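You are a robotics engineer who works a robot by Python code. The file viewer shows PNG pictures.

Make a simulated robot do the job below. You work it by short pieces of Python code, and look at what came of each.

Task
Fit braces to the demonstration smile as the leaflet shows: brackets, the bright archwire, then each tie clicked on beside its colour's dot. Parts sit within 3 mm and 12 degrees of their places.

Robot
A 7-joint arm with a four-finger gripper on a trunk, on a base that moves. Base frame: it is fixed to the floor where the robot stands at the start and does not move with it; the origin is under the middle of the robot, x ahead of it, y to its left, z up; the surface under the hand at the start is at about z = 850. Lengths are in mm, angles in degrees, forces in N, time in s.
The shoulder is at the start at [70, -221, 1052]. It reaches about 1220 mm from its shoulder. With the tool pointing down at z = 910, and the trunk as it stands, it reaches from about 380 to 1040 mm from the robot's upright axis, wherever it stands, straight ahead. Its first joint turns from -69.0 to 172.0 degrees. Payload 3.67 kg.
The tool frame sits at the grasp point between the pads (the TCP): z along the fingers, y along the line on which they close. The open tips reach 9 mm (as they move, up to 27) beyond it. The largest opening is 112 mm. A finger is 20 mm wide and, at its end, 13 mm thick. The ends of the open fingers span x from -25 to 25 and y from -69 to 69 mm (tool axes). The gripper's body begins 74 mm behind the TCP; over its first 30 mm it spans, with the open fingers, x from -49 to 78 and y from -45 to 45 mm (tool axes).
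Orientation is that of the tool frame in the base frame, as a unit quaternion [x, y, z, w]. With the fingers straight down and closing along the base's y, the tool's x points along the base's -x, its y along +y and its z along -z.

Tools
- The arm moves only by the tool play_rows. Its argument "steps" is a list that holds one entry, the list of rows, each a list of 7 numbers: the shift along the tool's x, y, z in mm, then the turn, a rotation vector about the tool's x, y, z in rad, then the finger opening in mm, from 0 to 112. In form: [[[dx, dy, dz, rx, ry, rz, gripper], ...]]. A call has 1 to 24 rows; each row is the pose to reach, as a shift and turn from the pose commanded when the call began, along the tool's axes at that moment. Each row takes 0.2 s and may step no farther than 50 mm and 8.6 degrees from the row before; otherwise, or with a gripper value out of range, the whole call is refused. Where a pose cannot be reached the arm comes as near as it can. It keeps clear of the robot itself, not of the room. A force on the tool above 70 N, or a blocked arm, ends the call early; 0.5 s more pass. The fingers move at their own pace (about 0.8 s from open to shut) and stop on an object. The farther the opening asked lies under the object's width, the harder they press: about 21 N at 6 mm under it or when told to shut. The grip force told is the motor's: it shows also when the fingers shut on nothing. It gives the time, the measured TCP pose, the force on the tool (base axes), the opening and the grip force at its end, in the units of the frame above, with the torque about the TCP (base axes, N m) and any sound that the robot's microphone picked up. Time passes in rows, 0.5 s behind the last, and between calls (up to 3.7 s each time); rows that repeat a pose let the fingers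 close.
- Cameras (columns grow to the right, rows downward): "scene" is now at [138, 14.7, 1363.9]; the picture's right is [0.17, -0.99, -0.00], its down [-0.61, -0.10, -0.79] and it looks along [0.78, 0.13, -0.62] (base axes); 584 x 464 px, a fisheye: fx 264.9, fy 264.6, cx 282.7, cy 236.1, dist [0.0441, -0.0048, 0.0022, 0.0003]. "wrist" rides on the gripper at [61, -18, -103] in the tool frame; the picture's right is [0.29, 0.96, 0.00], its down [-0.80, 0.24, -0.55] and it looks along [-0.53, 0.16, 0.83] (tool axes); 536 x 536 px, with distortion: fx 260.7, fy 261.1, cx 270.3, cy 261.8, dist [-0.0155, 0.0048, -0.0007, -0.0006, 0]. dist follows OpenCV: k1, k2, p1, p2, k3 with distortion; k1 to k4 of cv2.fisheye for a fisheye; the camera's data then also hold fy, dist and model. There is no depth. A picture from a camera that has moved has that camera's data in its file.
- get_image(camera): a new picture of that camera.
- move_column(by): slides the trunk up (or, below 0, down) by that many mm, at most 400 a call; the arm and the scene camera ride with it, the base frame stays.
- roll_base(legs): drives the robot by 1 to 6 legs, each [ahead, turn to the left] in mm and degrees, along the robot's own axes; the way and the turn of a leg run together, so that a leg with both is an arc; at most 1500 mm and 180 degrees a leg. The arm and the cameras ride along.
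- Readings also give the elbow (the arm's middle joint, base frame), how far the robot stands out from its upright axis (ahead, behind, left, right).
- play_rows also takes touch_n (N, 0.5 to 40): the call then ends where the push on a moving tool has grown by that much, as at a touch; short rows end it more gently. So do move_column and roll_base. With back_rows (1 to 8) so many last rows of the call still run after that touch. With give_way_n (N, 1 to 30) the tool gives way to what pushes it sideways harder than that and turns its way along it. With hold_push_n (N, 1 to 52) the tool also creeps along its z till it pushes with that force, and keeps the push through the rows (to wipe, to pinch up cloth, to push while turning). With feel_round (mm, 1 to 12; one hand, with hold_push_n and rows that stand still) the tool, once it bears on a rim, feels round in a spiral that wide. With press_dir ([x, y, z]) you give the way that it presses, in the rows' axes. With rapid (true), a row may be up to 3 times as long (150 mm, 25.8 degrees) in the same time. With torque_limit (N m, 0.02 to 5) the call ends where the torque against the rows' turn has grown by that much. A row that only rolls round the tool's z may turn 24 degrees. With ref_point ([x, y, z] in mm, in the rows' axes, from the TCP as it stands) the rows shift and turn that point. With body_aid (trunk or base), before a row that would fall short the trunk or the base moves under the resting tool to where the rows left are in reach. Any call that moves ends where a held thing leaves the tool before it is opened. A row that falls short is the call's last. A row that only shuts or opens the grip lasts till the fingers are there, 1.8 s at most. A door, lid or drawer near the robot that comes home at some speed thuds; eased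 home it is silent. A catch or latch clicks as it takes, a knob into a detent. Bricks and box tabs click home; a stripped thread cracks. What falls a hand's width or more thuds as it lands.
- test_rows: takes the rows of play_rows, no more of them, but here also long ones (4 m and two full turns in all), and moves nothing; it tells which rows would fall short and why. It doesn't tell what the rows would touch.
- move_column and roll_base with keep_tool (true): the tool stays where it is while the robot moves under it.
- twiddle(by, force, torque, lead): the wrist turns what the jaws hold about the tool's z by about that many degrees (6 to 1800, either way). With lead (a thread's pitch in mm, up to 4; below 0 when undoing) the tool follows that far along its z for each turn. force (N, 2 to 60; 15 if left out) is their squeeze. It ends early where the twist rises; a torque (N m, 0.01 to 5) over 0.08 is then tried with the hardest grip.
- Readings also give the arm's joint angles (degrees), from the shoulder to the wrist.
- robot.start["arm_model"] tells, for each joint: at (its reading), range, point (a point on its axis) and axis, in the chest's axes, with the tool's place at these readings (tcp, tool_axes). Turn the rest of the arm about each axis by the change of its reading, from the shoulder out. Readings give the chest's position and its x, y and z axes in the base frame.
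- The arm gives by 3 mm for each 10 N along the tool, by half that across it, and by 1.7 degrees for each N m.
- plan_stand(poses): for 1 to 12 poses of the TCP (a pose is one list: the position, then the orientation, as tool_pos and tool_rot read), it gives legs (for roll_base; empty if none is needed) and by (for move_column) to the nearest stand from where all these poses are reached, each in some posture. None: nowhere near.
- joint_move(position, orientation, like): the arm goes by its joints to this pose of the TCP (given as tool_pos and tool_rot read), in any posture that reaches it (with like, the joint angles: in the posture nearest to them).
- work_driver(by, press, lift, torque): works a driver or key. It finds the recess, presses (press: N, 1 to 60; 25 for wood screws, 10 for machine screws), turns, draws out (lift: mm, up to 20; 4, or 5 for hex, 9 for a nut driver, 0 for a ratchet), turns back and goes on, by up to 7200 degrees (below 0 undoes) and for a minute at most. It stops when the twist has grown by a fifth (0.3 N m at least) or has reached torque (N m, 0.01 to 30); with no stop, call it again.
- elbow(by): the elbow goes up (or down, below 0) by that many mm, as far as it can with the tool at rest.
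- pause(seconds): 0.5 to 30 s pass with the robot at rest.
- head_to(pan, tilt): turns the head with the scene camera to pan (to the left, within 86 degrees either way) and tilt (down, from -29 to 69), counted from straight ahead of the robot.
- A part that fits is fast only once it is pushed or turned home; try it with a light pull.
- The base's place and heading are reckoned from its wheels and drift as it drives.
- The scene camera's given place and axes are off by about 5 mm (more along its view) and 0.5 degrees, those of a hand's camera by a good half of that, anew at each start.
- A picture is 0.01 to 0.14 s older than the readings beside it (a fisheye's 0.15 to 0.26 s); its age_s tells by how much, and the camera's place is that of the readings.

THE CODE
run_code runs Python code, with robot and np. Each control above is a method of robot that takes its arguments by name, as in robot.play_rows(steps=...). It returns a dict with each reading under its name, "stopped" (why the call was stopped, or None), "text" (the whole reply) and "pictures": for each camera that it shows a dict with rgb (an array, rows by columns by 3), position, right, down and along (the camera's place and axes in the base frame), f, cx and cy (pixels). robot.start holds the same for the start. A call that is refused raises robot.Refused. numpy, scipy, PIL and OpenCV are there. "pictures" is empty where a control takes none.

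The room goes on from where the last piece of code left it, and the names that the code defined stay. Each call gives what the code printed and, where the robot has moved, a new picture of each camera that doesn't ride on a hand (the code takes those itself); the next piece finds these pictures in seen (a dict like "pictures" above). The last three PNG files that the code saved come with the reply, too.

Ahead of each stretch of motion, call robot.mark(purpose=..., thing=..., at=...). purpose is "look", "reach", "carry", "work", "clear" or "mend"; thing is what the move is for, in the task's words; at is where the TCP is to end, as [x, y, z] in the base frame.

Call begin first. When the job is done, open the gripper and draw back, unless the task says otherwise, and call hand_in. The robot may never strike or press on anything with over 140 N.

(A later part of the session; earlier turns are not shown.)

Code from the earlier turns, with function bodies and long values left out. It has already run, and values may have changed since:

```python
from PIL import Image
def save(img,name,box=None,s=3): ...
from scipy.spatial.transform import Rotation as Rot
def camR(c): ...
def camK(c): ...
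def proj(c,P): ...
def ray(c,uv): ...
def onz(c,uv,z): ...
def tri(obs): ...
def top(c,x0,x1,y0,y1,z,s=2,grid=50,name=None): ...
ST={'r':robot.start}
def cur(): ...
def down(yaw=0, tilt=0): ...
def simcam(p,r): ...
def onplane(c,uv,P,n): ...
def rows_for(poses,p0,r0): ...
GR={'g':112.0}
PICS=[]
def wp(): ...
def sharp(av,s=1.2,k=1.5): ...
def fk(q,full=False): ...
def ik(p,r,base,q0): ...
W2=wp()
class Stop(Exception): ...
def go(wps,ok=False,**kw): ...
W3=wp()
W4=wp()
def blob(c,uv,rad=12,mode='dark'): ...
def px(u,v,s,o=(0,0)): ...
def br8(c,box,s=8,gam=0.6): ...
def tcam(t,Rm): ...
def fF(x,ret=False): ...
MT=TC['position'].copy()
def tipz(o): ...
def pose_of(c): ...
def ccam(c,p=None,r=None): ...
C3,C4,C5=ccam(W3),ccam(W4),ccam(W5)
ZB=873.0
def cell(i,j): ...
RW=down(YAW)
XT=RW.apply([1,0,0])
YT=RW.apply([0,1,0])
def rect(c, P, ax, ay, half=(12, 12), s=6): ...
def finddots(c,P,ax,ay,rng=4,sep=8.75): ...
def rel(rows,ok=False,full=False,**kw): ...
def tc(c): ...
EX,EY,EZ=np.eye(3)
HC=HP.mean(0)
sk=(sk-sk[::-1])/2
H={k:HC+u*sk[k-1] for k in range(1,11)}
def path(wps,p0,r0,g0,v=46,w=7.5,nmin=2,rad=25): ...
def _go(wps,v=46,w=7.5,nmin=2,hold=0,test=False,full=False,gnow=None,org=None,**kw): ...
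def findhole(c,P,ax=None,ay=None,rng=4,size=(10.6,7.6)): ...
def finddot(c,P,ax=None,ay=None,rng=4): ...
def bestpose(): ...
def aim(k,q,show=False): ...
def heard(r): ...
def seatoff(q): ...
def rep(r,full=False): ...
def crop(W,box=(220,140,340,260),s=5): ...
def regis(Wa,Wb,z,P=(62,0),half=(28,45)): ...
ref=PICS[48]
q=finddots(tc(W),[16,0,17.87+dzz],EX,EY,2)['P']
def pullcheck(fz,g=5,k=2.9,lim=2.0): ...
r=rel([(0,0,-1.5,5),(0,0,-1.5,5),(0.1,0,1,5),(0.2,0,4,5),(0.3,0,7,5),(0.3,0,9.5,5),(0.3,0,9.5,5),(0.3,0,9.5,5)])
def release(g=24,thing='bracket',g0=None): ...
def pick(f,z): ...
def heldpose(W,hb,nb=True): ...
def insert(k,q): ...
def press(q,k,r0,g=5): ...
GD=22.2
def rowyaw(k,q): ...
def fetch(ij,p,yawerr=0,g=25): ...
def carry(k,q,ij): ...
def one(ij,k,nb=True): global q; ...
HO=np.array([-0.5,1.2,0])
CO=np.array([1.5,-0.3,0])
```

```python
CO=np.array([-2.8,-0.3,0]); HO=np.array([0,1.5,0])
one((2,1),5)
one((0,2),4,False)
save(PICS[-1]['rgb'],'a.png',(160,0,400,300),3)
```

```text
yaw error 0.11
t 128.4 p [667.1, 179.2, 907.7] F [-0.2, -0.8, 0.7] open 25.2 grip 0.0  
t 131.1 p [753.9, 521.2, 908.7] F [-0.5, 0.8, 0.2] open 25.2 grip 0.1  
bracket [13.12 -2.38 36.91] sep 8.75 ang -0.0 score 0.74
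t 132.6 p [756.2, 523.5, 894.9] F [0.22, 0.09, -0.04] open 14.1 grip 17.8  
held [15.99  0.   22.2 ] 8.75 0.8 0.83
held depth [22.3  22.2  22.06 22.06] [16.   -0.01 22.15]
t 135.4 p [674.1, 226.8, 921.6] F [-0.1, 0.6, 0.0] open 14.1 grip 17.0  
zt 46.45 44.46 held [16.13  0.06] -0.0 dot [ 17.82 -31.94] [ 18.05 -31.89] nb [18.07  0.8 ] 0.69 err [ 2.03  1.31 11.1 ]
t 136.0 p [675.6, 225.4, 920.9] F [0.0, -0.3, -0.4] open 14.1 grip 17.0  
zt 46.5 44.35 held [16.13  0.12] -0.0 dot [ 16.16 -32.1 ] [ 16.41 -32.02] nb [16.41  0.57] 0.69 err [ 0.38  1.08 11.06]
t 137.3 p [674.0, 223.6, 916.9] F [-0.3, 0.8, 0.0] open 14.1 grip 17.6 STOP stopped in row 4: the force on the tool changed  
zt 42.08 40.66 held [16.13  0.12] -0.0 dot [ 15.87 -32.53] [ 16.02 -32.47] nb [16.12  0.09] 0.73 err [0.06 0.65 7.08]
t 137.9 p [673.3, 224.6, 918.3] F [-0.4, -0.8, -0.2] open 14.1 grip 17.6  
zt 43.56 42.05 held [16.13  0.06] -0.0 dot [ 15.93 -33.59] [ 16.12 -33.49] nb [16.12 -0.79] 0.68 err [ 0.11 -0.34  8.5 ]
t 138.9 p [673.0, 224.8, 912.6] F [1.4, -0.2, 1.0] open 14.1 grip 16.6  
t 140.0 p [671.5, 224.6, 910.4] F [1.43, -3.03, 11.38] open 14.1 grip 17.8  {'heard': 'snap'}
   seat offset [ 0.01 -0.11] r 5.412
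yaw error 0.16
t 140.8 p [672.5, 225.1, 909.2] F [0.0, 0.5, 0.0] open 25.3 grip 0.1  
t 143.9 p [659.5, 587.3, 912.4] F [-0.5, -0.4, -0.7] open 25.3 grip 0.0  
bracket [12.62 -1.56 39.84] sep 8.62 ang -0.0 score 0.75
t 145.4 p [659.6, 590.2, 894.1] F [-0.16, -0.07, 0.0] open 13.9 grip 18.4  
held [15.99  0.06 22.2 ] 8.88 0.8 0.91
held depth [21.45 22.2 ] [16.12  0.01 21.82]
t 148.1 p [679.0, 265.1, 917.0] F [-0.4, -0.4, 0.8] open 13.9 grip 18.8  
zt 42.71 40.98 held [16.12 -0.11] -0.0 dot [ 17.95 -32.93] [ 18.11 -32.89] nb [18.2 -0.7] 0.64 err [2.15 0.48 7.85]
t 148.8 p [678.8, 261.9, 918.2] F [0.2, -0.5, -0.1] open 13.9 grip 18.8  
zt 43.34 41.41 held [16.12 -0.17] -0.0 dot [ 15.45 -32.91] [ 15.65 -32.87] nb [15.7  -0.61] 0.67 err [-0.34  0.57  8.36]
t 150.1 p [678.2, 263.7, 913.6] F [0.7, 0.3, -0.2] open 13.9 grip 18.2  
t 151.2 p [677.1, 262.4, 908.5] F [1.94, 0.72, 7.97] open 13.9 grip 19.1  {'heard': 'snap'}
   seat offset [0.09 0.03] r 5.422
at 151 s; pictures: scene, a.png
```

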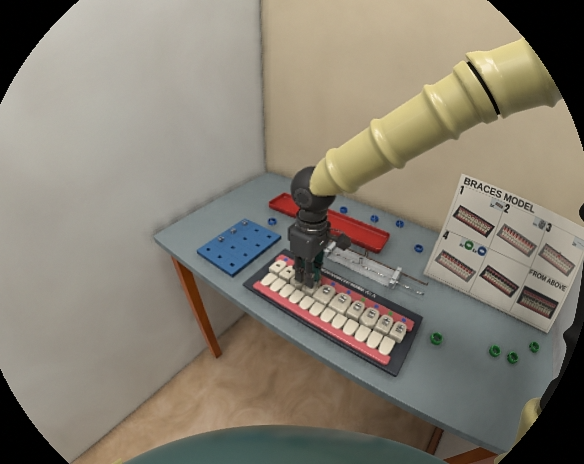

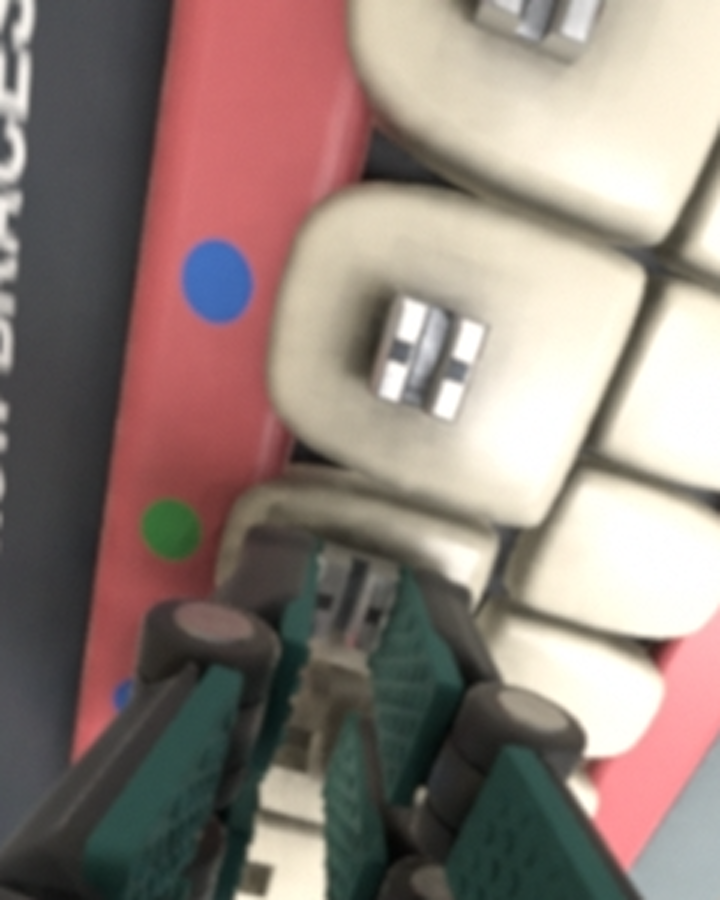

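```python
CO=np.array([-1.2,1.8,0]); HO=np.array([0,1.5,0])
one((1,2),3,False)
one((2,2),2,False)
one((3,2),1,False)
save(PICS[-1]['rgb'],'a.png',(0,0,536,400),2)
```

```text
yaw error 0.2
t 152.1 p [678.2, 262.8, 907.3] F [-0.7, 1.0, -0.1] open 25.2 grip 0.2  
t 154.9 p [711.8, 580.3, 912.2] F [0.5, 0.8, 0.1] open 25.2 grip 0.1  
bracket [13.5   0.56 38.88] sep 8.62 ang -0.0 score 0.8
t 156.5 p [711.5, 582.8, 893.8] F [0.56, 0.7, 0.31] open 14.1 grip 18.4  
held [15.68  0.19 22.2 ] 8.88 -0.0 0.82
held depth [21.22 22.2 ] [15.85  0.12 21.71]
t 159.2 p [683.5, 298.9, 920.3] F [1.0, 0.3, -0.6] open 14.1 grip 18.1  
zt 45.64 45.26 held [15.91 -0.  ] 0.8 dot [ 15.05 -33.03] [ 15.08 -32.95] nb [15.24 -0.61] 0.63 err [-0.61  0.27 11.7 ]
t 160.3 p [682.6, 299.1, 910.3] F [-0.4, 0.1, -0.7] open 14.1 grip 18.7  
t 161.3 p [682.5, 299.4, 909.1] F [1.45, -3.82, 10.98] open 14.1 grip 17.8  {'heard': 'snap'}
   seat offset [ 0.1  -0.02] r 5.429
yaw error 0.29
t 162.1 p [683.9, 299.0, 908.0] F [-0.3, -1.0, -1.2] open 25.1 grip 0.1  
t 164.6 p [764.3, 574.2, 911.3] F [-0.4, 0.4, 1.3] open 25.1 grip 0.1  
bracket [15.44  1.31 38.82] sep 8.63 ang -0.8 score 0.73
t 166.1 p [764.2, 572.9, 894.4] F [0.12, 0.06, -0.1] open 13.9 grip 18.0  
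held [14.49  0.   22.2 ] 8.75 0.8 0.75
held depth [21.92 22.2 ] [14.54 -0.02 22.06]
t 168.6 p [685.9, 336.1, 919.9] F [-0.8, -0.2, -0.3] open 13.9 grip 17.9  
zt 45.57 44.42 held [14.54  0.04] 1.6 dot [ 15.93 -35.61] [ 16.05 -35.82] nb [16.37 -3.31] 0.65 err [ 1.76 -2.35 10.82]
t 169.2 p [689.2, 333.0, 922.0] F [-1.2, 0.0, -0.1] open 13.9 grip 17.7  
zt 45.78 44.37 held [14.48 -0.02] 0.8 dot [ 14.22 -33.15] [ 14.36 -33.38] nb [14.72 -0.91] 0.59 err [ 0.14  0.17 10.87]
t 170.4 p [689.3, 333.2, 910.9] F [-0.1, -1.3, 0.5] open 13.9 grip 18.0  
t 171.5 p [689.2, 332.9, 908.8] F [-1.35, -3.89, 10.87] open 13.9 grip 17.7  {'heard': 'snap'}
   seat offset [-0.28 -0.07] r 5.466
yaw error -0.21
t 172.3 p [688.2, 333.7, 908.0] F [0.5, -1.0, 0.1] open 25.4 grip 0.1  
t 174.8 p [816.5, 565.1, 913.5] F [-0.1, -0.7, 0.1] open 25.4 grip 0.0  
bracket [13.75  1.19 40.2 ] sep 8.62 ang -0.0 score 0.74
t 176.3 p [815.8, 566.1, 892.6] F [-0.38, -0.04, 1.01] open 14.2 grip 18.1  
held [13.99  0.19 22.2 ] 8.88 0.8 0.77
held depth [20.33 22.2 ] [14.34  0.06 21.27]
t 178.8 p [692.6, 368.7, 918.0] F [-0.5, -0.2, 0.1] open 14.2 grip 18.5  
zt 42.58 42.17 held [14.27 -0.06] 0.8 dot [ 15.53 -34.26] [ 15.57 -34.13] nb [15.72 -1.77] 0.65 err [ 1.51 -0.9   9.06]
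t 180.0 p [692.3, 367.6, 911.7] F [1.2, 1.5, -0.1] open 14.2 grip 18.8  
t 181.1 p [694.1, 368.5, 907.1] F [-0.88, -0.12, 7.57] open 14.2 grip 18.7  {'heard': 'snap'}
   seat offset [ 0.12 -0.09] r 5.46
at 181 s; pictures: scene, a.png
```

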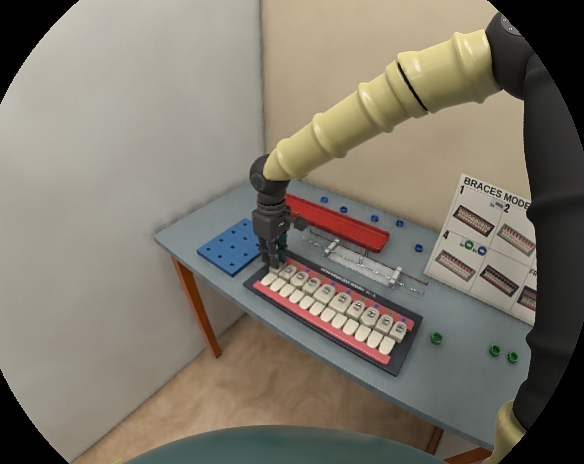

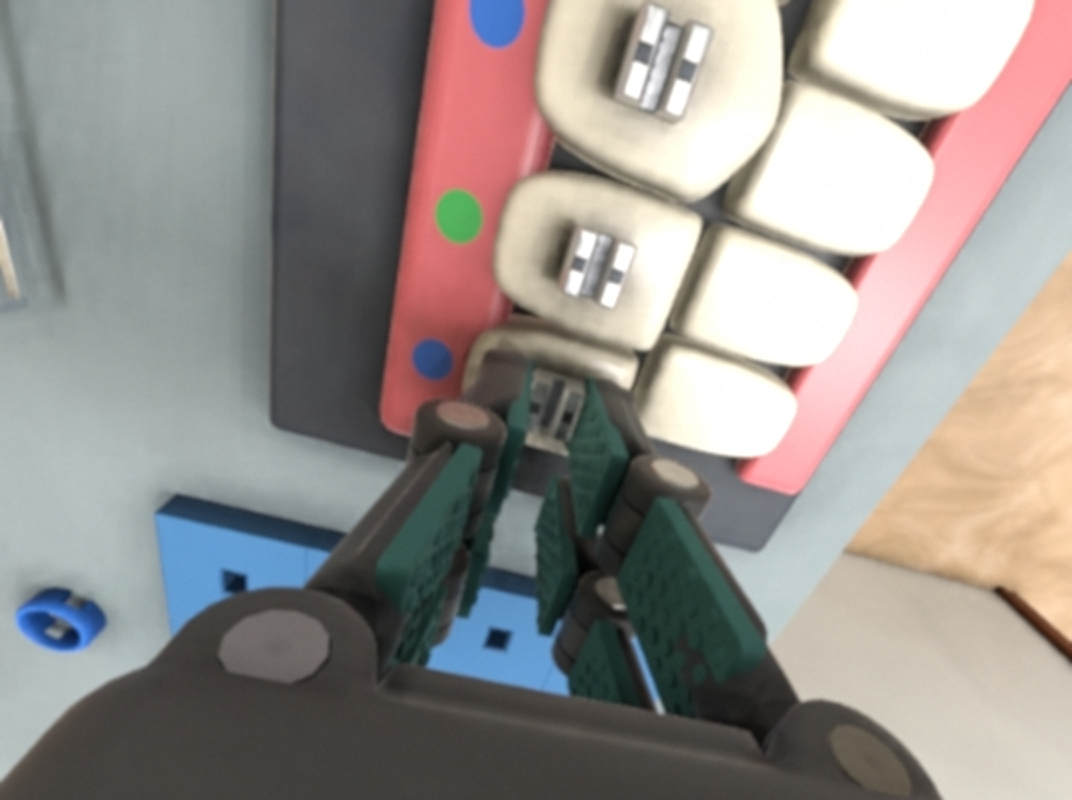

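```python
save(sharp(W3['rgb'].astype(float),1.2,1.0),'a.png',(30,195,135,310),10)
save(sharp(W4['rgb'].astype(float),1.2,1.0),'b.png',(0,100,130,260),8)
S2=seen['scene']
save(sharp(S2['rgb'].astype(float),1.0,1.0),'c.png',(295,220,435,305),10)
```

```text
at 181 s; pictures: a.png, b.png, c.png
```

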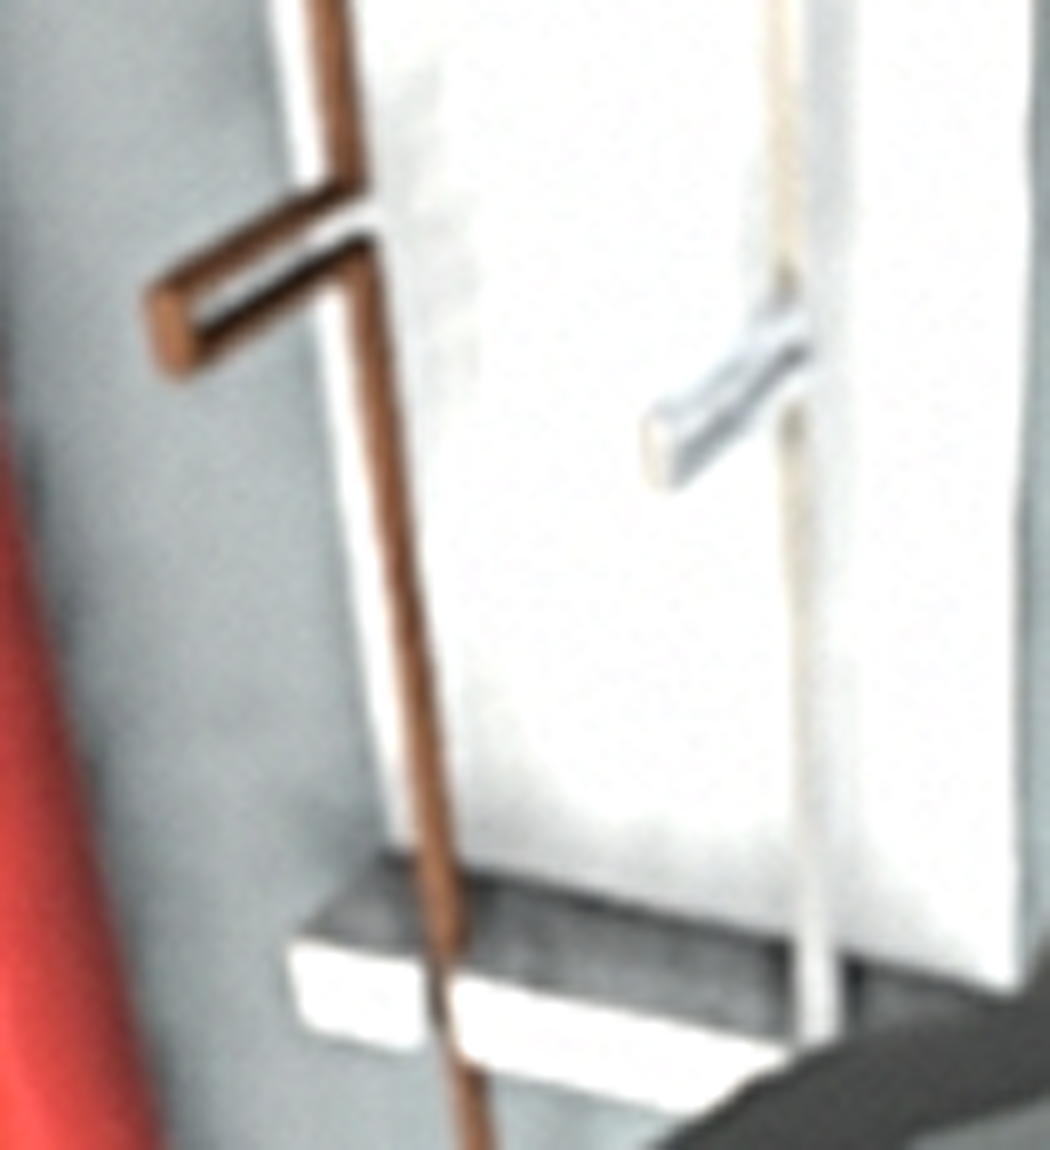

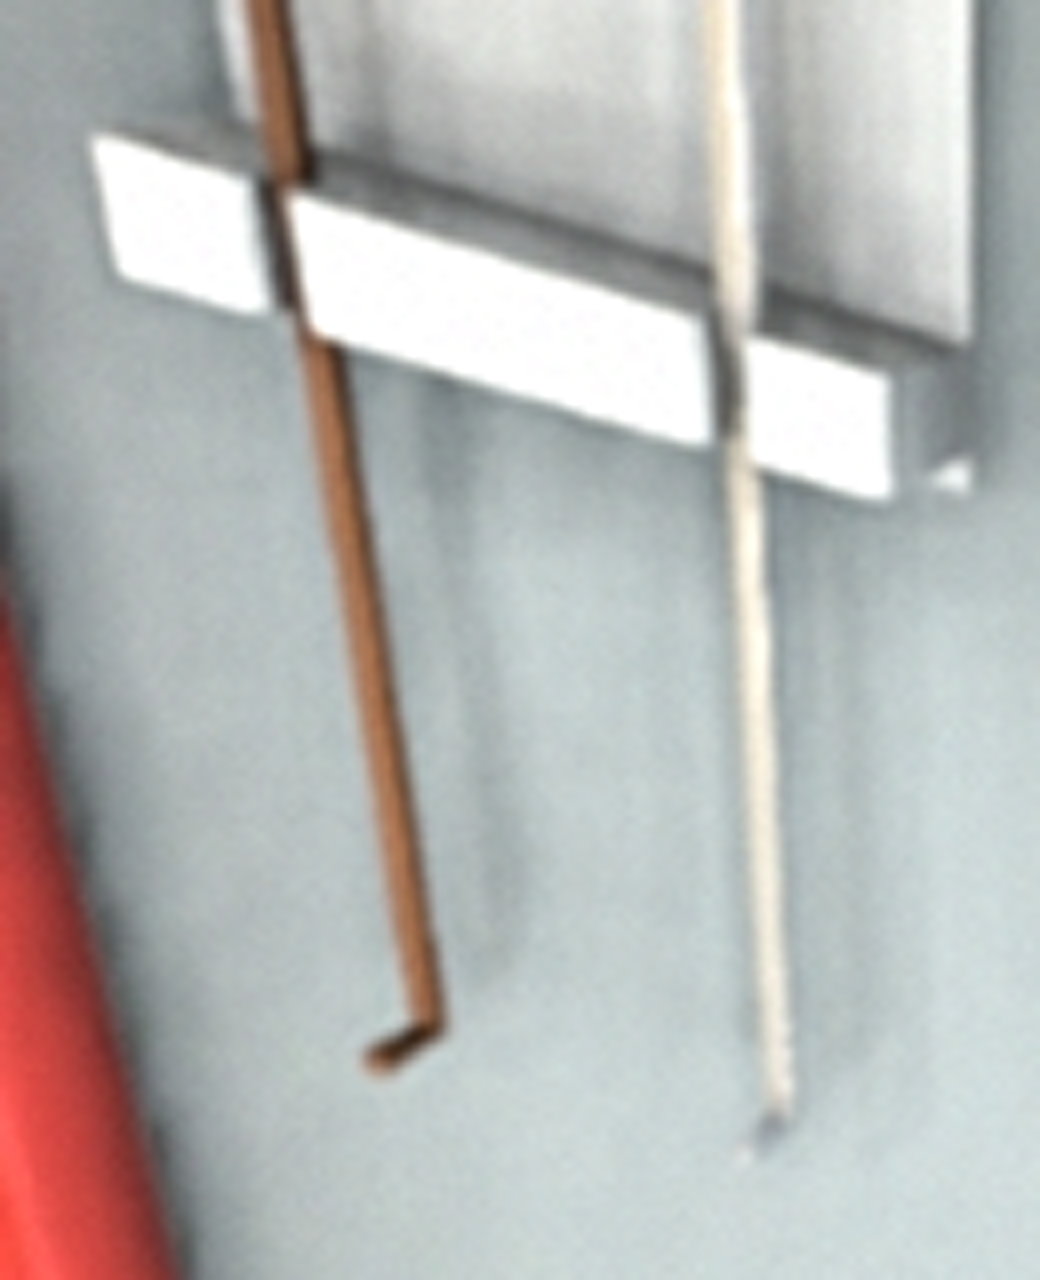

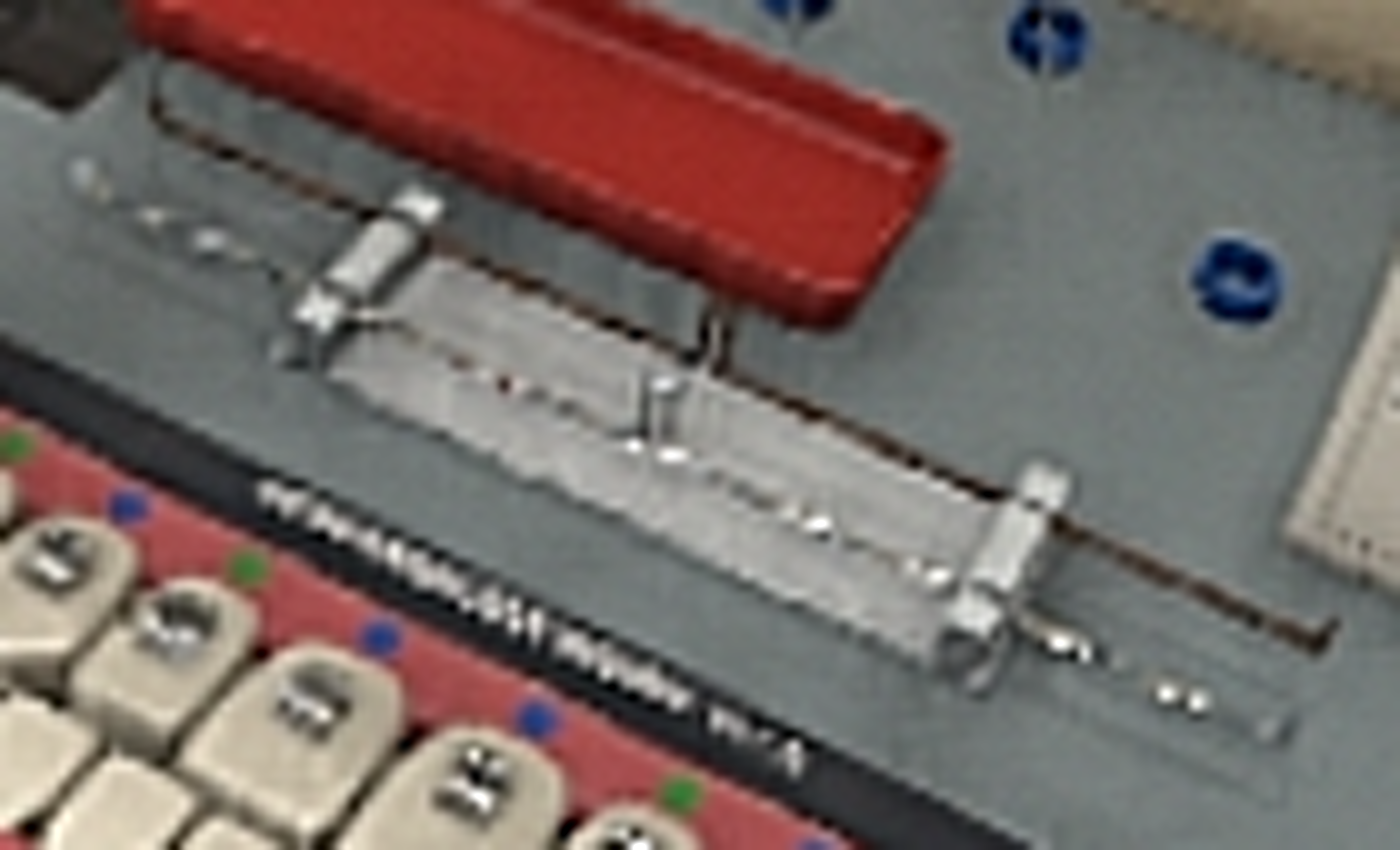

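```python
C2=ccam(W2); oa=(30,195); ob=(0,100); oc=(295,220)
print('block',tri([(C3,px(288,940,10,oa)),(C4,px(92,135,8,ob))]),tri([(C3,px(308,1030,10,oa)),(C4,px(120,276,8,ob))]))
print('brown base',tri([(C3,px(355,212,10,oa)),(C2,px(1052,140,2)),(S2,px(715,365,10,oc))]))
print('brown top',tri([(C3,px(170,330,10,oa)),(C2,px(1058,185,2))]))
print('brown end',tri([(C4,px(430,1028,8,ob)),(C2,px(1018,418,2))]),tri([(C4,px(380,1062,8,ob)),(C2,px(1019,427,2))]))
print('bright base',tri([(C3,px(792,325,10,oa)),(S2,px(655,448,10,oc))]),'top',tri([(C3,px(662,447,10,oa)),(S2,px(663,383,10,oc))]))
print('bright end',tri([(C4,px(776,1120,8,ob)),(S2,px(92,195,10,oc))]))
for z in (866,868,870):
    print(z,onz(C3,[px(308,0,3),px(792,325,10,oa),px(815,950,10,oa)],z),onz(C4,[px(212,0,2.5),px(776,1120,8,ob)],z))
for i,c in enumerate(PICS):
    if i>60 and i%6==0: print(i,c['tp'])
ims=[c['rgb'][0:330,0:150] for c in (PICS[60],PICS[66],PICS[72],PICS[78],PICS[84])]
save(np.hstack(ims),'a.png',None,2)
```

```text
block (array([881.55, 253.65, 864.51]), [array([ 0.2, -0. ]), array([-0.3, -0. ])]) (array([881.41, 265.51, 866.54]), [array([-0.,  0.]), array([0., 0.])])
brown base (array([850.59, 157.29, 870.67]), [array([-5. ,  1.3]), array([ 2.3, -3. ]), array([-0.4,  0.8])])
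brown top (array([852.  , 160.82, 888.34]), [array([-0.8,  1.4]), array([ 0.4, -2.2])])
brown end (array([876.84, 346.89, 866.47]), [array([-1.8,  1.1]), array([ 0.9, -1.4])]) (array([877.37, 347.49, 873.2 ]), [array([-1. ,  0.6]), array([ 0.5, -0.8])])
bright base (array([808.29, 160.72, 872.83]), [array([-1.5,  1.4]), array([0.2, 0.7])]) top (array([809.99, 163.12, 893.34]), [array([-2.5,  2. ]), array([0.2, 0.9])])
bright end (array([832.02, 345.69, 872.88]), [array([ 0.6, -1.2]), array([-0.2, -0.3])])
866 [[787.97   0.62 866.  ]
 [810.73 163.05 866.  ]
 [821.63 243.26 866.  ]] [[812.28 178.37 866.  ]
 [837.29 351.72 866.  ]]
868 [[786.97   0.87 868.  ]
 [809.52 161.85 868.  ]
 [820.33 241.34 868.  ]] [[811.2  178.6  868.  ]
 [835.98 350.38 868.  ]]
870 [[785.97   1.12 870.  ]
 [808.32 160.64 870.  ]
 [819.03 239.42 870.  ]] [[810.12 178.84 870.  ]
 [834.68 349.04 870.  ]]
66 [660.2 142.6 916.3]
72 [666.  179.  909.7]
78 [673.3 224.6 918.3]
84 [677.1 262.4 908.5]
90 [764.2 572.9 894.4]
96 [692.6 368.7 918. ]
at 181 s; pictures: a.png
```

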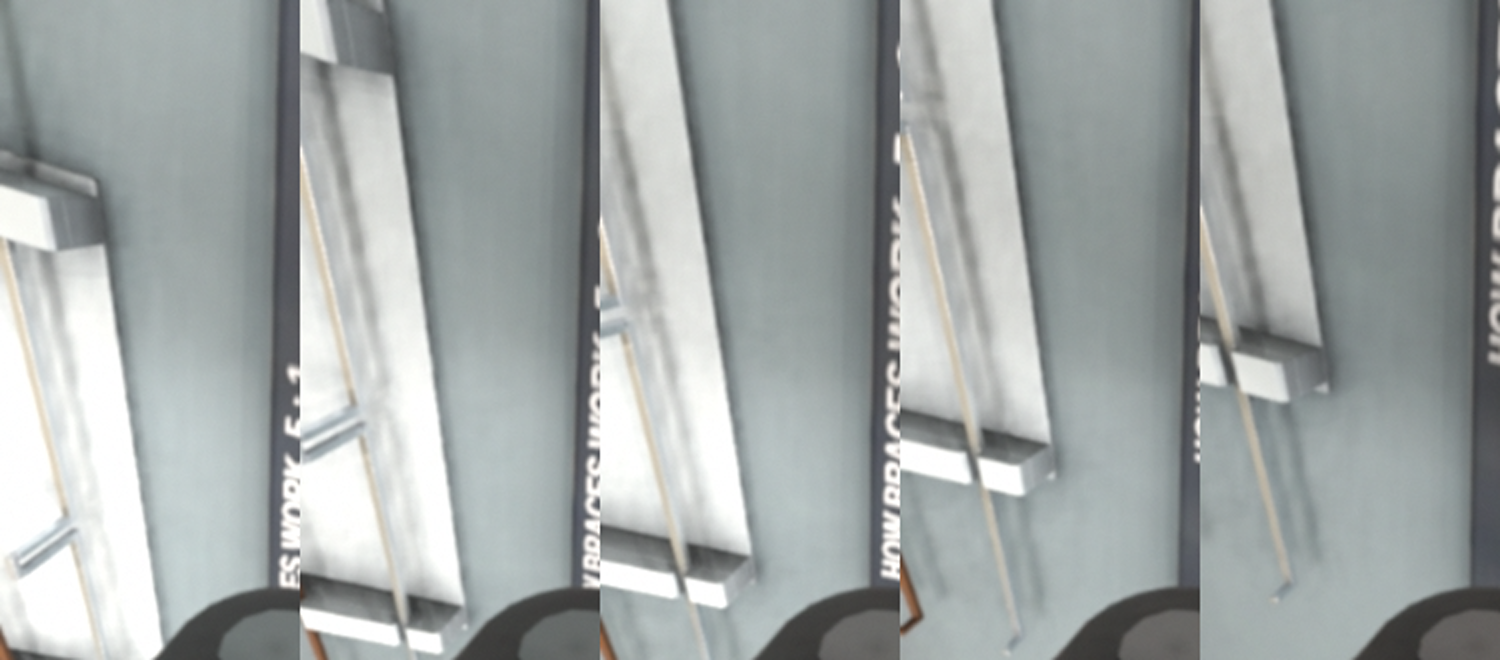

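```python
A60,A66,A78,A84=[ccam(PICS[i]) for i in (60,66,78,84)]
print('base',tri([(C3,px(792,325,10,oa)),(A60,px(72,526,2)),(A66,px(58,418,2))]))
print('top',tri([(C3,px(662,447,10,oa)),(A60,px(13,567,2))]))
print('end',tri([(C4,px(776,1120,8,ob)),(A84,px(87,587,2)),(A78,px(118,638,2))]))
print('tip',tri([(C4,px(745,1157,8,ob)),(A84,px(76,600,2)),(A78,px(108,652,2))]))
print('block',tri([(C4,px(891,375,8,ob)),(A84,px(81,370,2)),(A78,px(121,466,2))]))
print('plate',tri([(C4,px(970,490,8,ob)),(A84,px(129,390,2)),(A78,px(156,479,2))]))
print(HC)
save(sharp(PICS[60]['rgb'].astype(float),1.2,1.0),'a.png',(0,235,70,305),12)
W=PICS[-1]
im=rect(tc(W),[q[0]+70,0,q[2]],EX,EY,(14,14),24); im2=rect(tc(W),[q[0]+35,0,q[2]],EX,EY,(14,14),24)
Image.fromarray(np.clip(np.hstack([im,im2]),0,255).astype(np.uint8)).save('b.png')
```

```text
base (array([814.3 , 168.64, 860.15]), [array([0.3, 1.9]), array([-1.2, -1.3]), array([ 0.7, -1.3])])
top (array([811.35, 165.82, 887.06]), [array([0.6, 1. ]), array([-1. , -1.3])])
end (array([838.85, 353.54, 863.73]), [array([-0. ,  0.3]), array([-0.2, -0.9]), array([0.2, 0.5])])
tip (array([839.41, 355.29, 869.85]), [array([0.1, 0.2]), array([-0.6, -0.4]), array([0.4, 0.1])])
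block (array([809.88, 263.  , 866.7 ]), [array([-0.3,  0.8]), array([-0.2, -2.6]), array([0.5, 1.2])])
plate (array([812.88, 277.92, 847.89]), [array([-0.1, -0.2]), array([-0.7,  0.5]), array([ 0.7, -0.2])])
[667.9  186.69 875.3 ]
at 181 s; pictures: a.png, b.png
```

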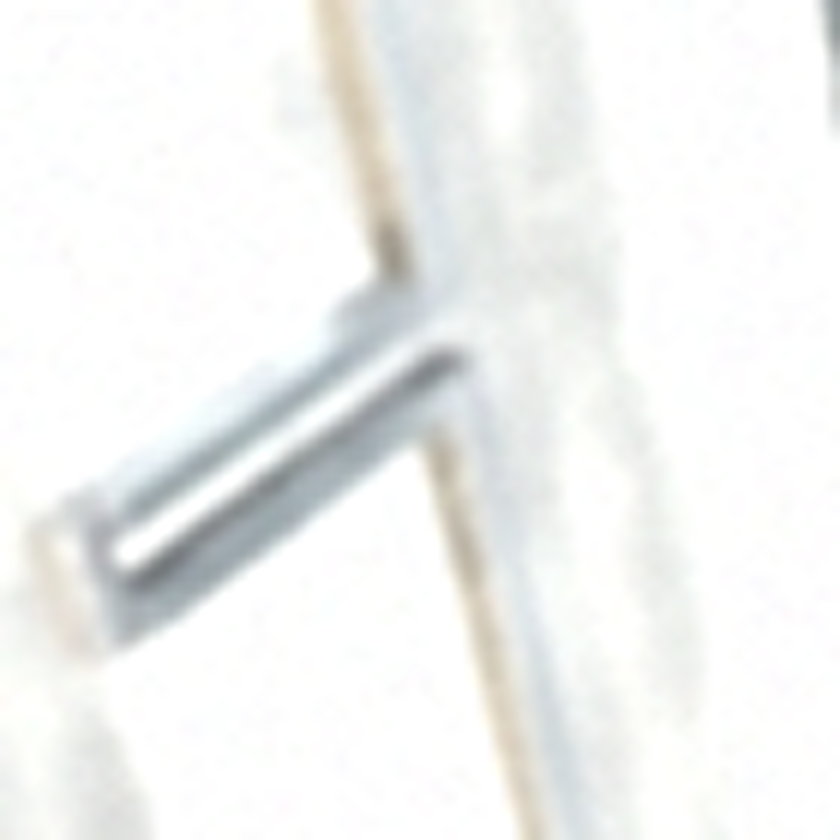

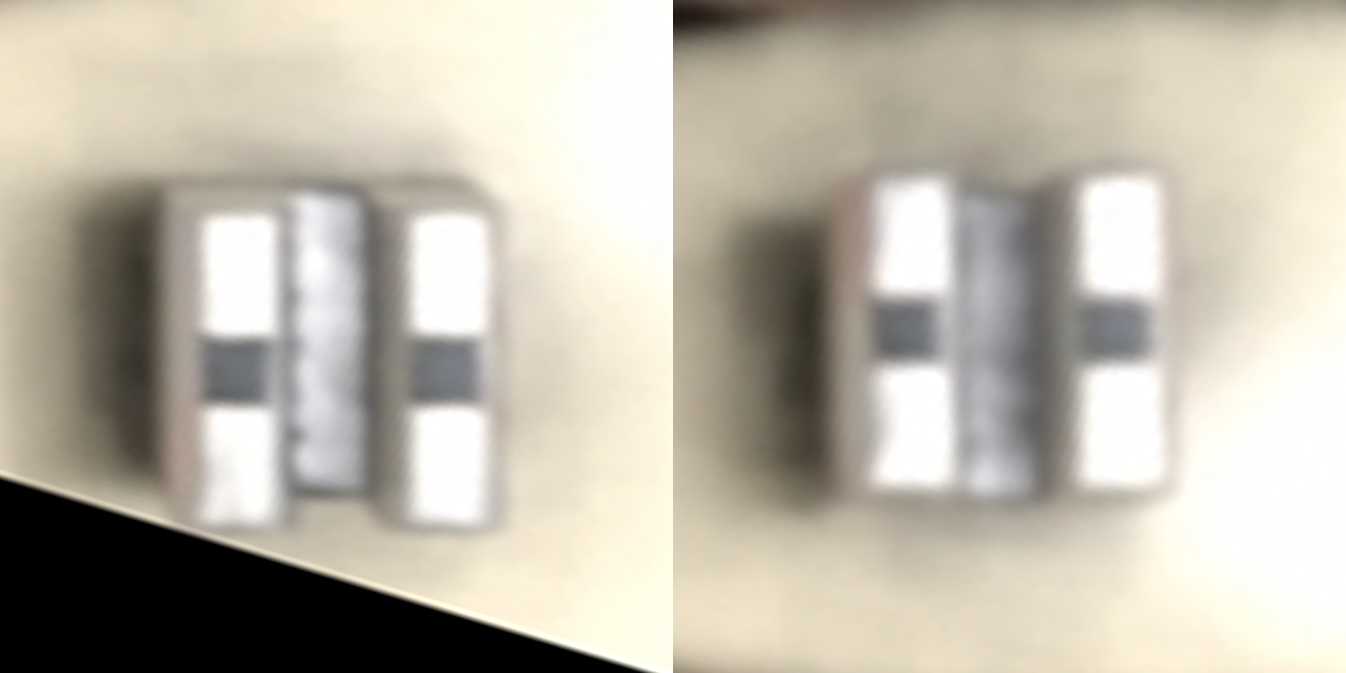

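```python
release(25)
p,r=bestpose()
LOOP=np.array([812.3,166.3,863.0])
tg=LOOP-15*XT; tg[2]=928
robot.mark(purpose='reach',thing='bright archwire',at=[*tg[:2],903])
d=tg-p; d[2]=0; u=d/np.linalg.norm(d)
b=p+u*30; b[2]=942; c=tg-u*35; c[2]=944
r_=go([(p+[0,0,18],RW,25),(b,RW,24),(c,RW,20),(tg+[0,0,8],RW,20),(tg,RW,20)],org=(p,RW))
WW=wp(); save(WW['rgb'],'a.png',(0,0,536,400),2.5); save(sharp(WW['rgb'].astype(float),1.2,1),'b.png',(220,130,340,250),8); print(pose_of(WW)[0],tg)
```

```text
t 182.0 p [693.9, 366.7, 906.4] F [0.1, -0.5, 0.7] open 25.0 grip 0.1  
t 184.3 p [812.7, 179.5, 923.0] F [-0.2, -0.7, 0.4] open 19.7 grip 0.0  
[812.99 179.89 924.14] [814.34 181.16 928.  ]
at 184 s; pictures: scene, a.png, b.png
```

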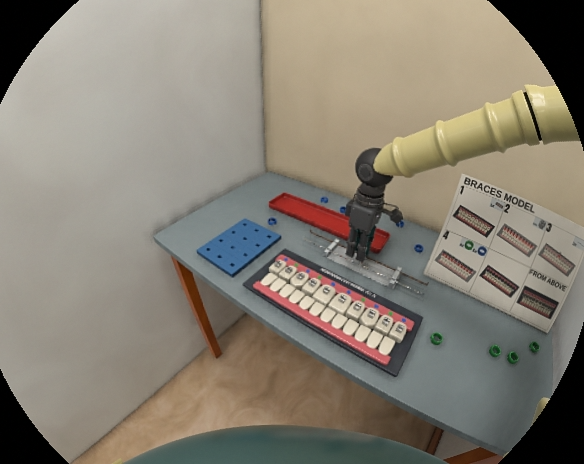

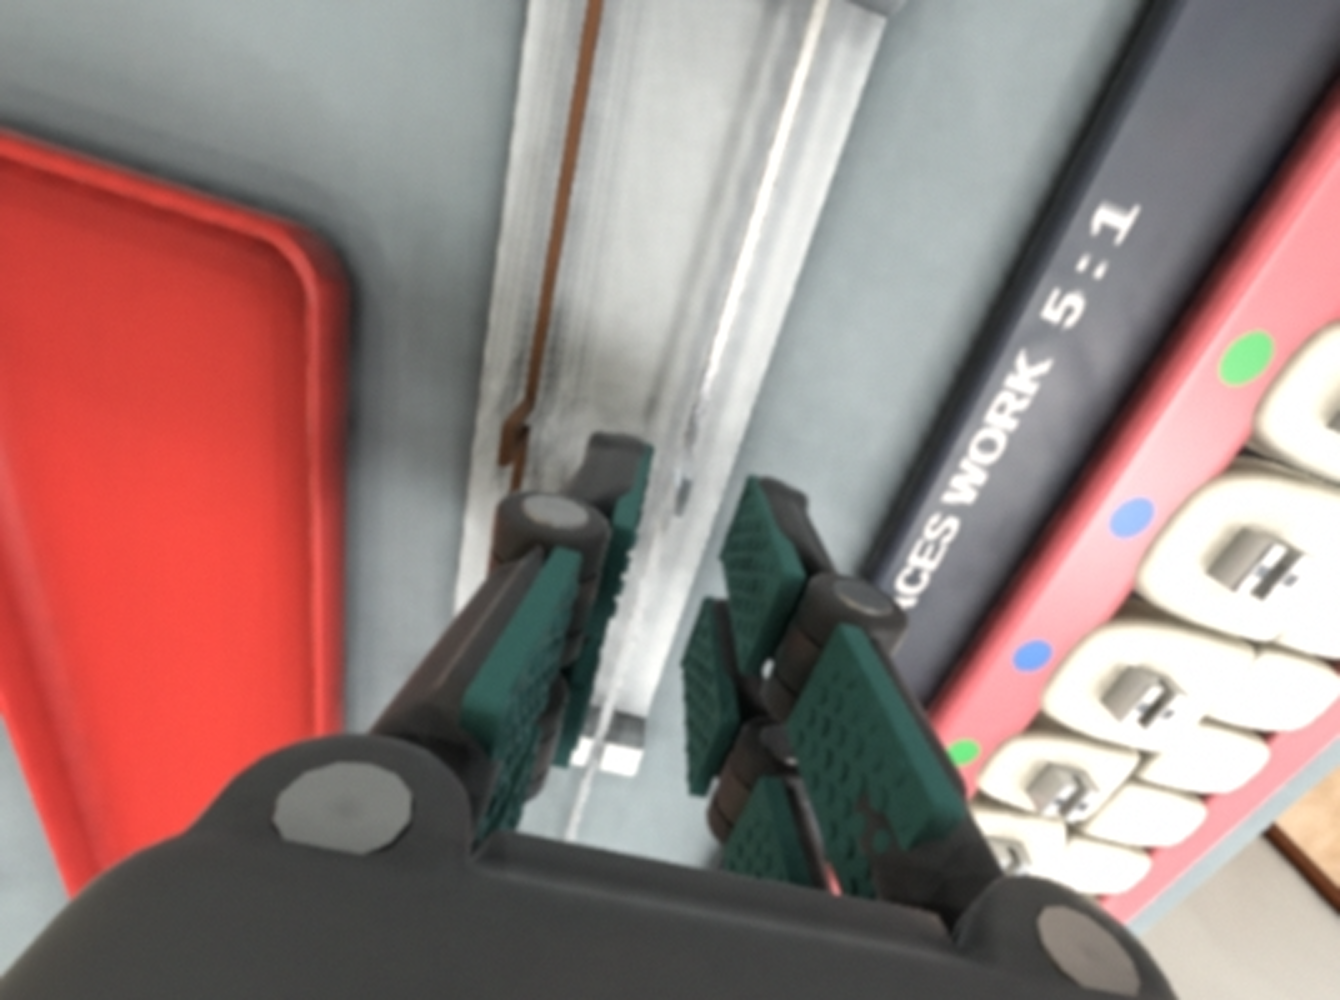

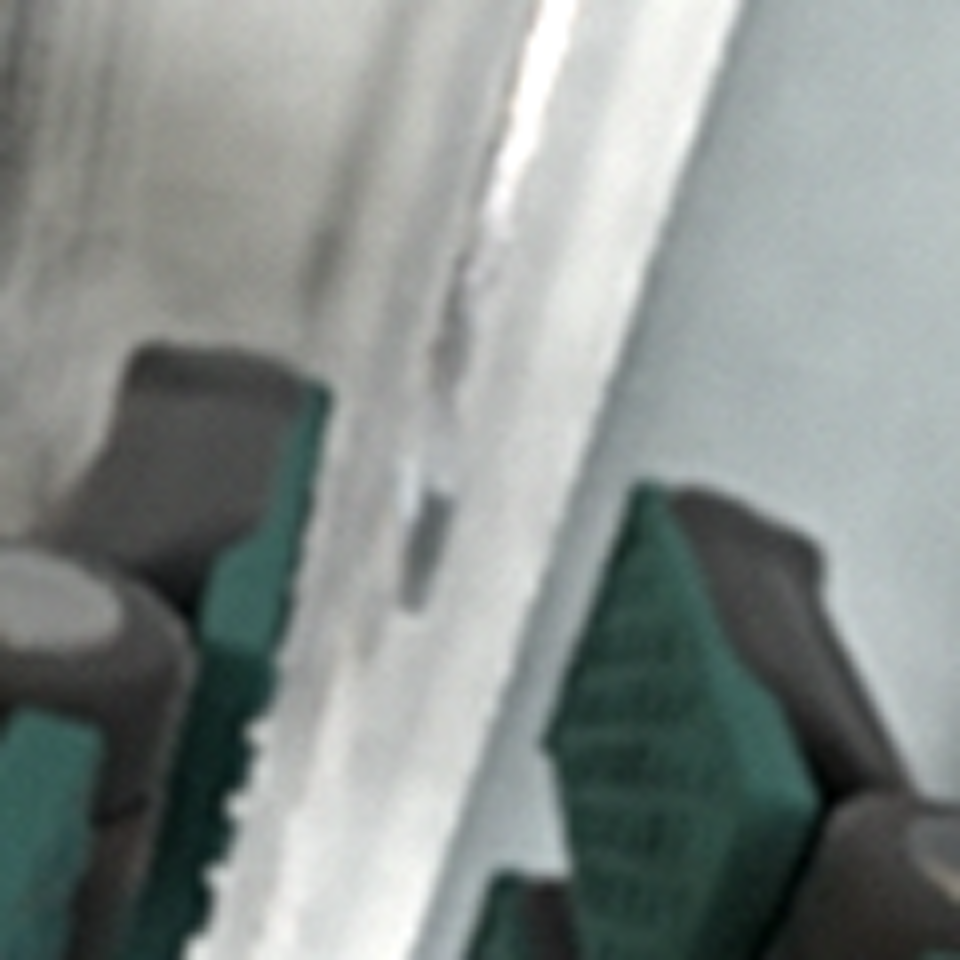

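```python
CW=ccam(WW); TW=tc(WW); ow=(220,130)
print('top',tri([(C3,px(662,447,10,oa)),(A60,px(13,567,2)),(CW,px(424,552,8,ow))]))
p,r=pose_of(WW)
for zt in (36,37.5):
    print(onplane(TW,[px(435,490,8,ow),px(412,612,8,ow)],np.array([0,0,zt]),EZ))
zw=p[2]-863
P=onplane(TW,[px(818,10,2.5),px(762,205,2.5),px(712,385,2.5),px(604,720,2.5),px(572,835,2.5)],np.array([0,0,zw]),EZ); print(P,np.degrees(np.polyfit(P[:,0],P[:,1],1)[0]),np.polyfit(P[:,0],P[:,1],1))
P=onplane(TW,[px(594,5,2.5),px(564,200,2.5),px(532,385,2.5)],np.array([0,0,zw]),EZ); print(P,np.degrees(np.polyfit(P[:,0],P[:,1],1)[0]))
print(np.degrees((r.inv()*RW).as_rotvec()))
im=rect(TW,[0,0,zw],EX,EY,(130,25),5); Image.fromarray(np.clip(im,0,255).astype(np.uint8).transpose(1,0,2)).save('a.png')
```

```text
top (array([812.02, 166.99, 886.28]), [array([0.5, 1.6]), array([-0.3, -0.7]), array([-0.3, -1.7])])
[[17.18 -1.23 36.  ]
 [ 8.22 -0.21 36.  ]]
[[16.7  -1.07 37.5 ]
 [ 7.66 -0.04 37.5 ]]
[[ 101.35   -0.74   61.14]
 [  70.09   -0.15   61.14]
 [  32.88    0.98   61.14]
 [ -75.91   -0.5    61.14]
 [-133.81    0.53   61.14]] -0.12393909371792917 [-0.    0.02]
[[ 90.01 -40.94  61.14]
 [ 58.97 -40.47  61.14]
 [ 20.49 -40.69  61.14]] -0.1821297165798547
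[ 0.15  0.12 -0.25]
at 184 s; pictures: a.png
```

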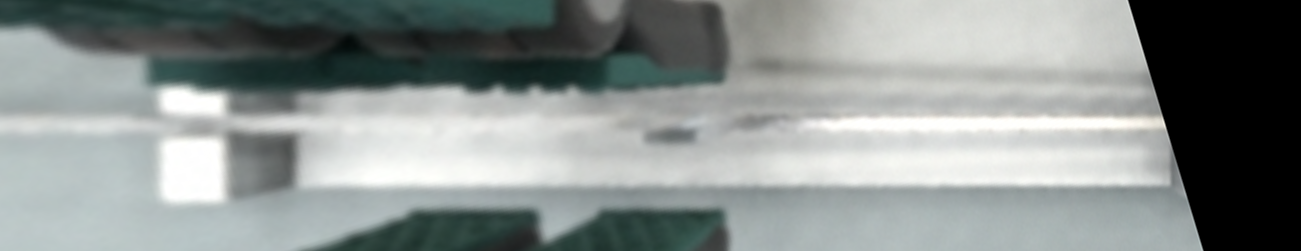

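```python
dx,dy,dz=-2.8,-0.3,20.5
rz=np.radians(-0.15)
r_=rel([(dx*0.8,dy,dz*0.45,0,0,rz,17),(dx,dy,dz*0.85,0,0,rz,14),(dx,dy,dz,0,0,rz,12),(dx,dy,dz,0,0,rz,0),(dx,dy,dz,0,0,rz,0)],full=True)
WG=wp(); save(WG['rgb'],'a.png',(150,0,400,380),3); print(pose_of(WG)[0])
im=rect(tc(WG),[0,0,40],EX,EY,(130,25),5); Image.fromarray(np.clip(im,0,255).astype(np.uint8).transpose(1,0,2)).save('b.png')
```

```text
clock: 185.9
tool_pos: [813.2, 182.1, 904.9]
tool_rot: [-0.656, 0.755, 0.002, 0.0]
contact_force: [0.2, -0.4, 0.4]
mean force: [-0.05, -0.37, 0.3]
ft_torque: [0.01, 0.0, 0.02]
opening: 2.7
grip_force: 17.7
joint angles: [138.9, 20.4, 34.7, 111.2, -48.6, -51.6, -8.8]
elbow: [674.2, -185.4, 1403.9]
joints allow a turn about the tool's z of: [180.0, -180.0]
trunk travel left (down, up): [-500.0, 340.0]
robot x, y, heading: [147.0, 26.2, 20.6]
stands out: [745.0, 280.0, 300.0, 473.0]
chest position: [149.3, 25.3, 1051.6]
chest axes: [[0.9358, 0.3526, -0.0002], [-0.3526, 0.9358, 0.0003], [0.0003, -0.0002, 1.0]]
head pan, tilt: [9.8, 38.1]
stops so far: 1
[813.64 181.78 905.16]
at 186 s; pictures: scene, a.png, b.png
```

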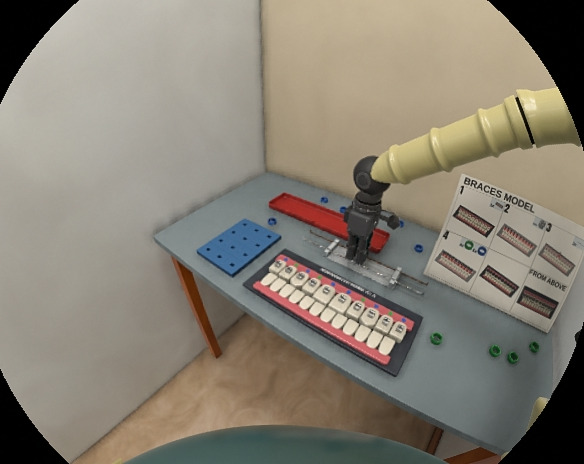

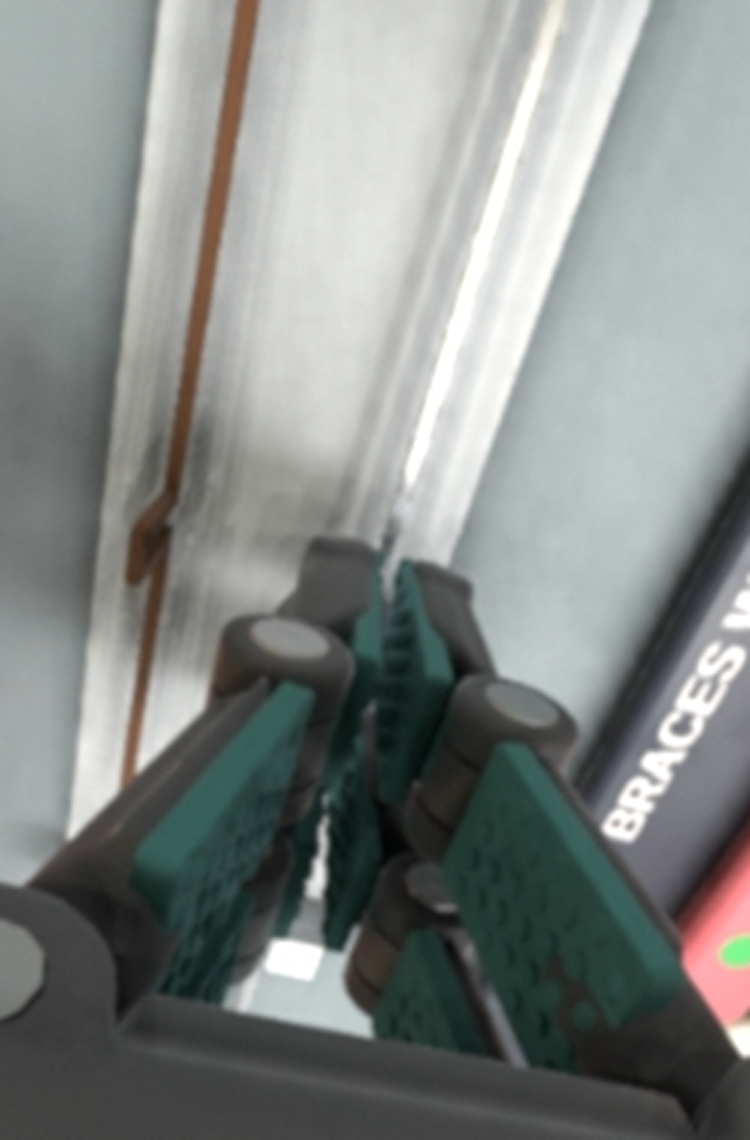

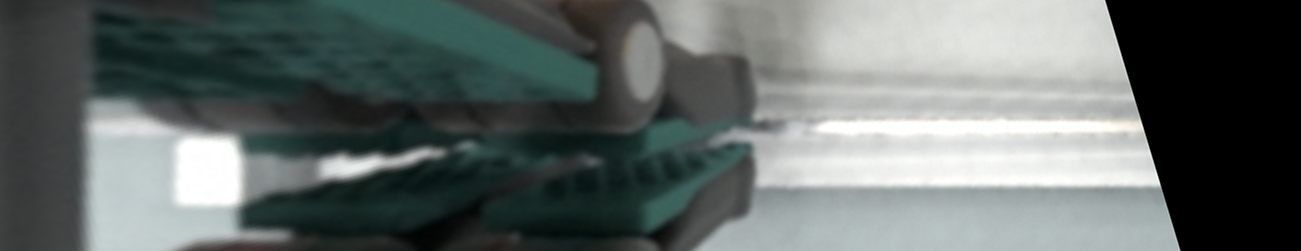

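```python
p,r=pose_of(WG); ZW=41.7; XL=14.6
tg=HC+np.array([0,1.0,0])-XL*XT; tg[2]=887.4+8+ZW
robot.mark(purpose='carry',thing='bright archwire',at=[*tg[:2],924])
d=tg-p; d[2]=0; u=d/np.linalg.norm(d)
b=p+u*20; b[2]=945; c=tg-u*25; c[2]=947
r_=go([(p+[0,0,24],RW,0),(b,RW,0),(c,RW,0),(tg+[0,0,5],RW,0),(tg,RW,0)],org=(p,RW),v=28)
WH=wp(); save(WH['rgb'],'a.png',(150,0,400,380),3); print(pose_of(WH)[0],tg,r_['ft_torque'])
im=rect(tc(WH),[0,0,ZW],EX,EY,(130,25),5); Image.fromarray(np.clip(im,0,255).astype(np.uint8).transpose(1,0,2)).save('b.png')
```

```text
t 188.4 p [670.2, 203.2, 937.3] F [0.7, 0.5, -1.0] open 2.7 grip 17.8  
[670.   203.38 937.28] [669.88 202.16 937.1 ] [0.03, 0.01, -0.03]
at 188 s; pictures: scene, a.png, b.png
```

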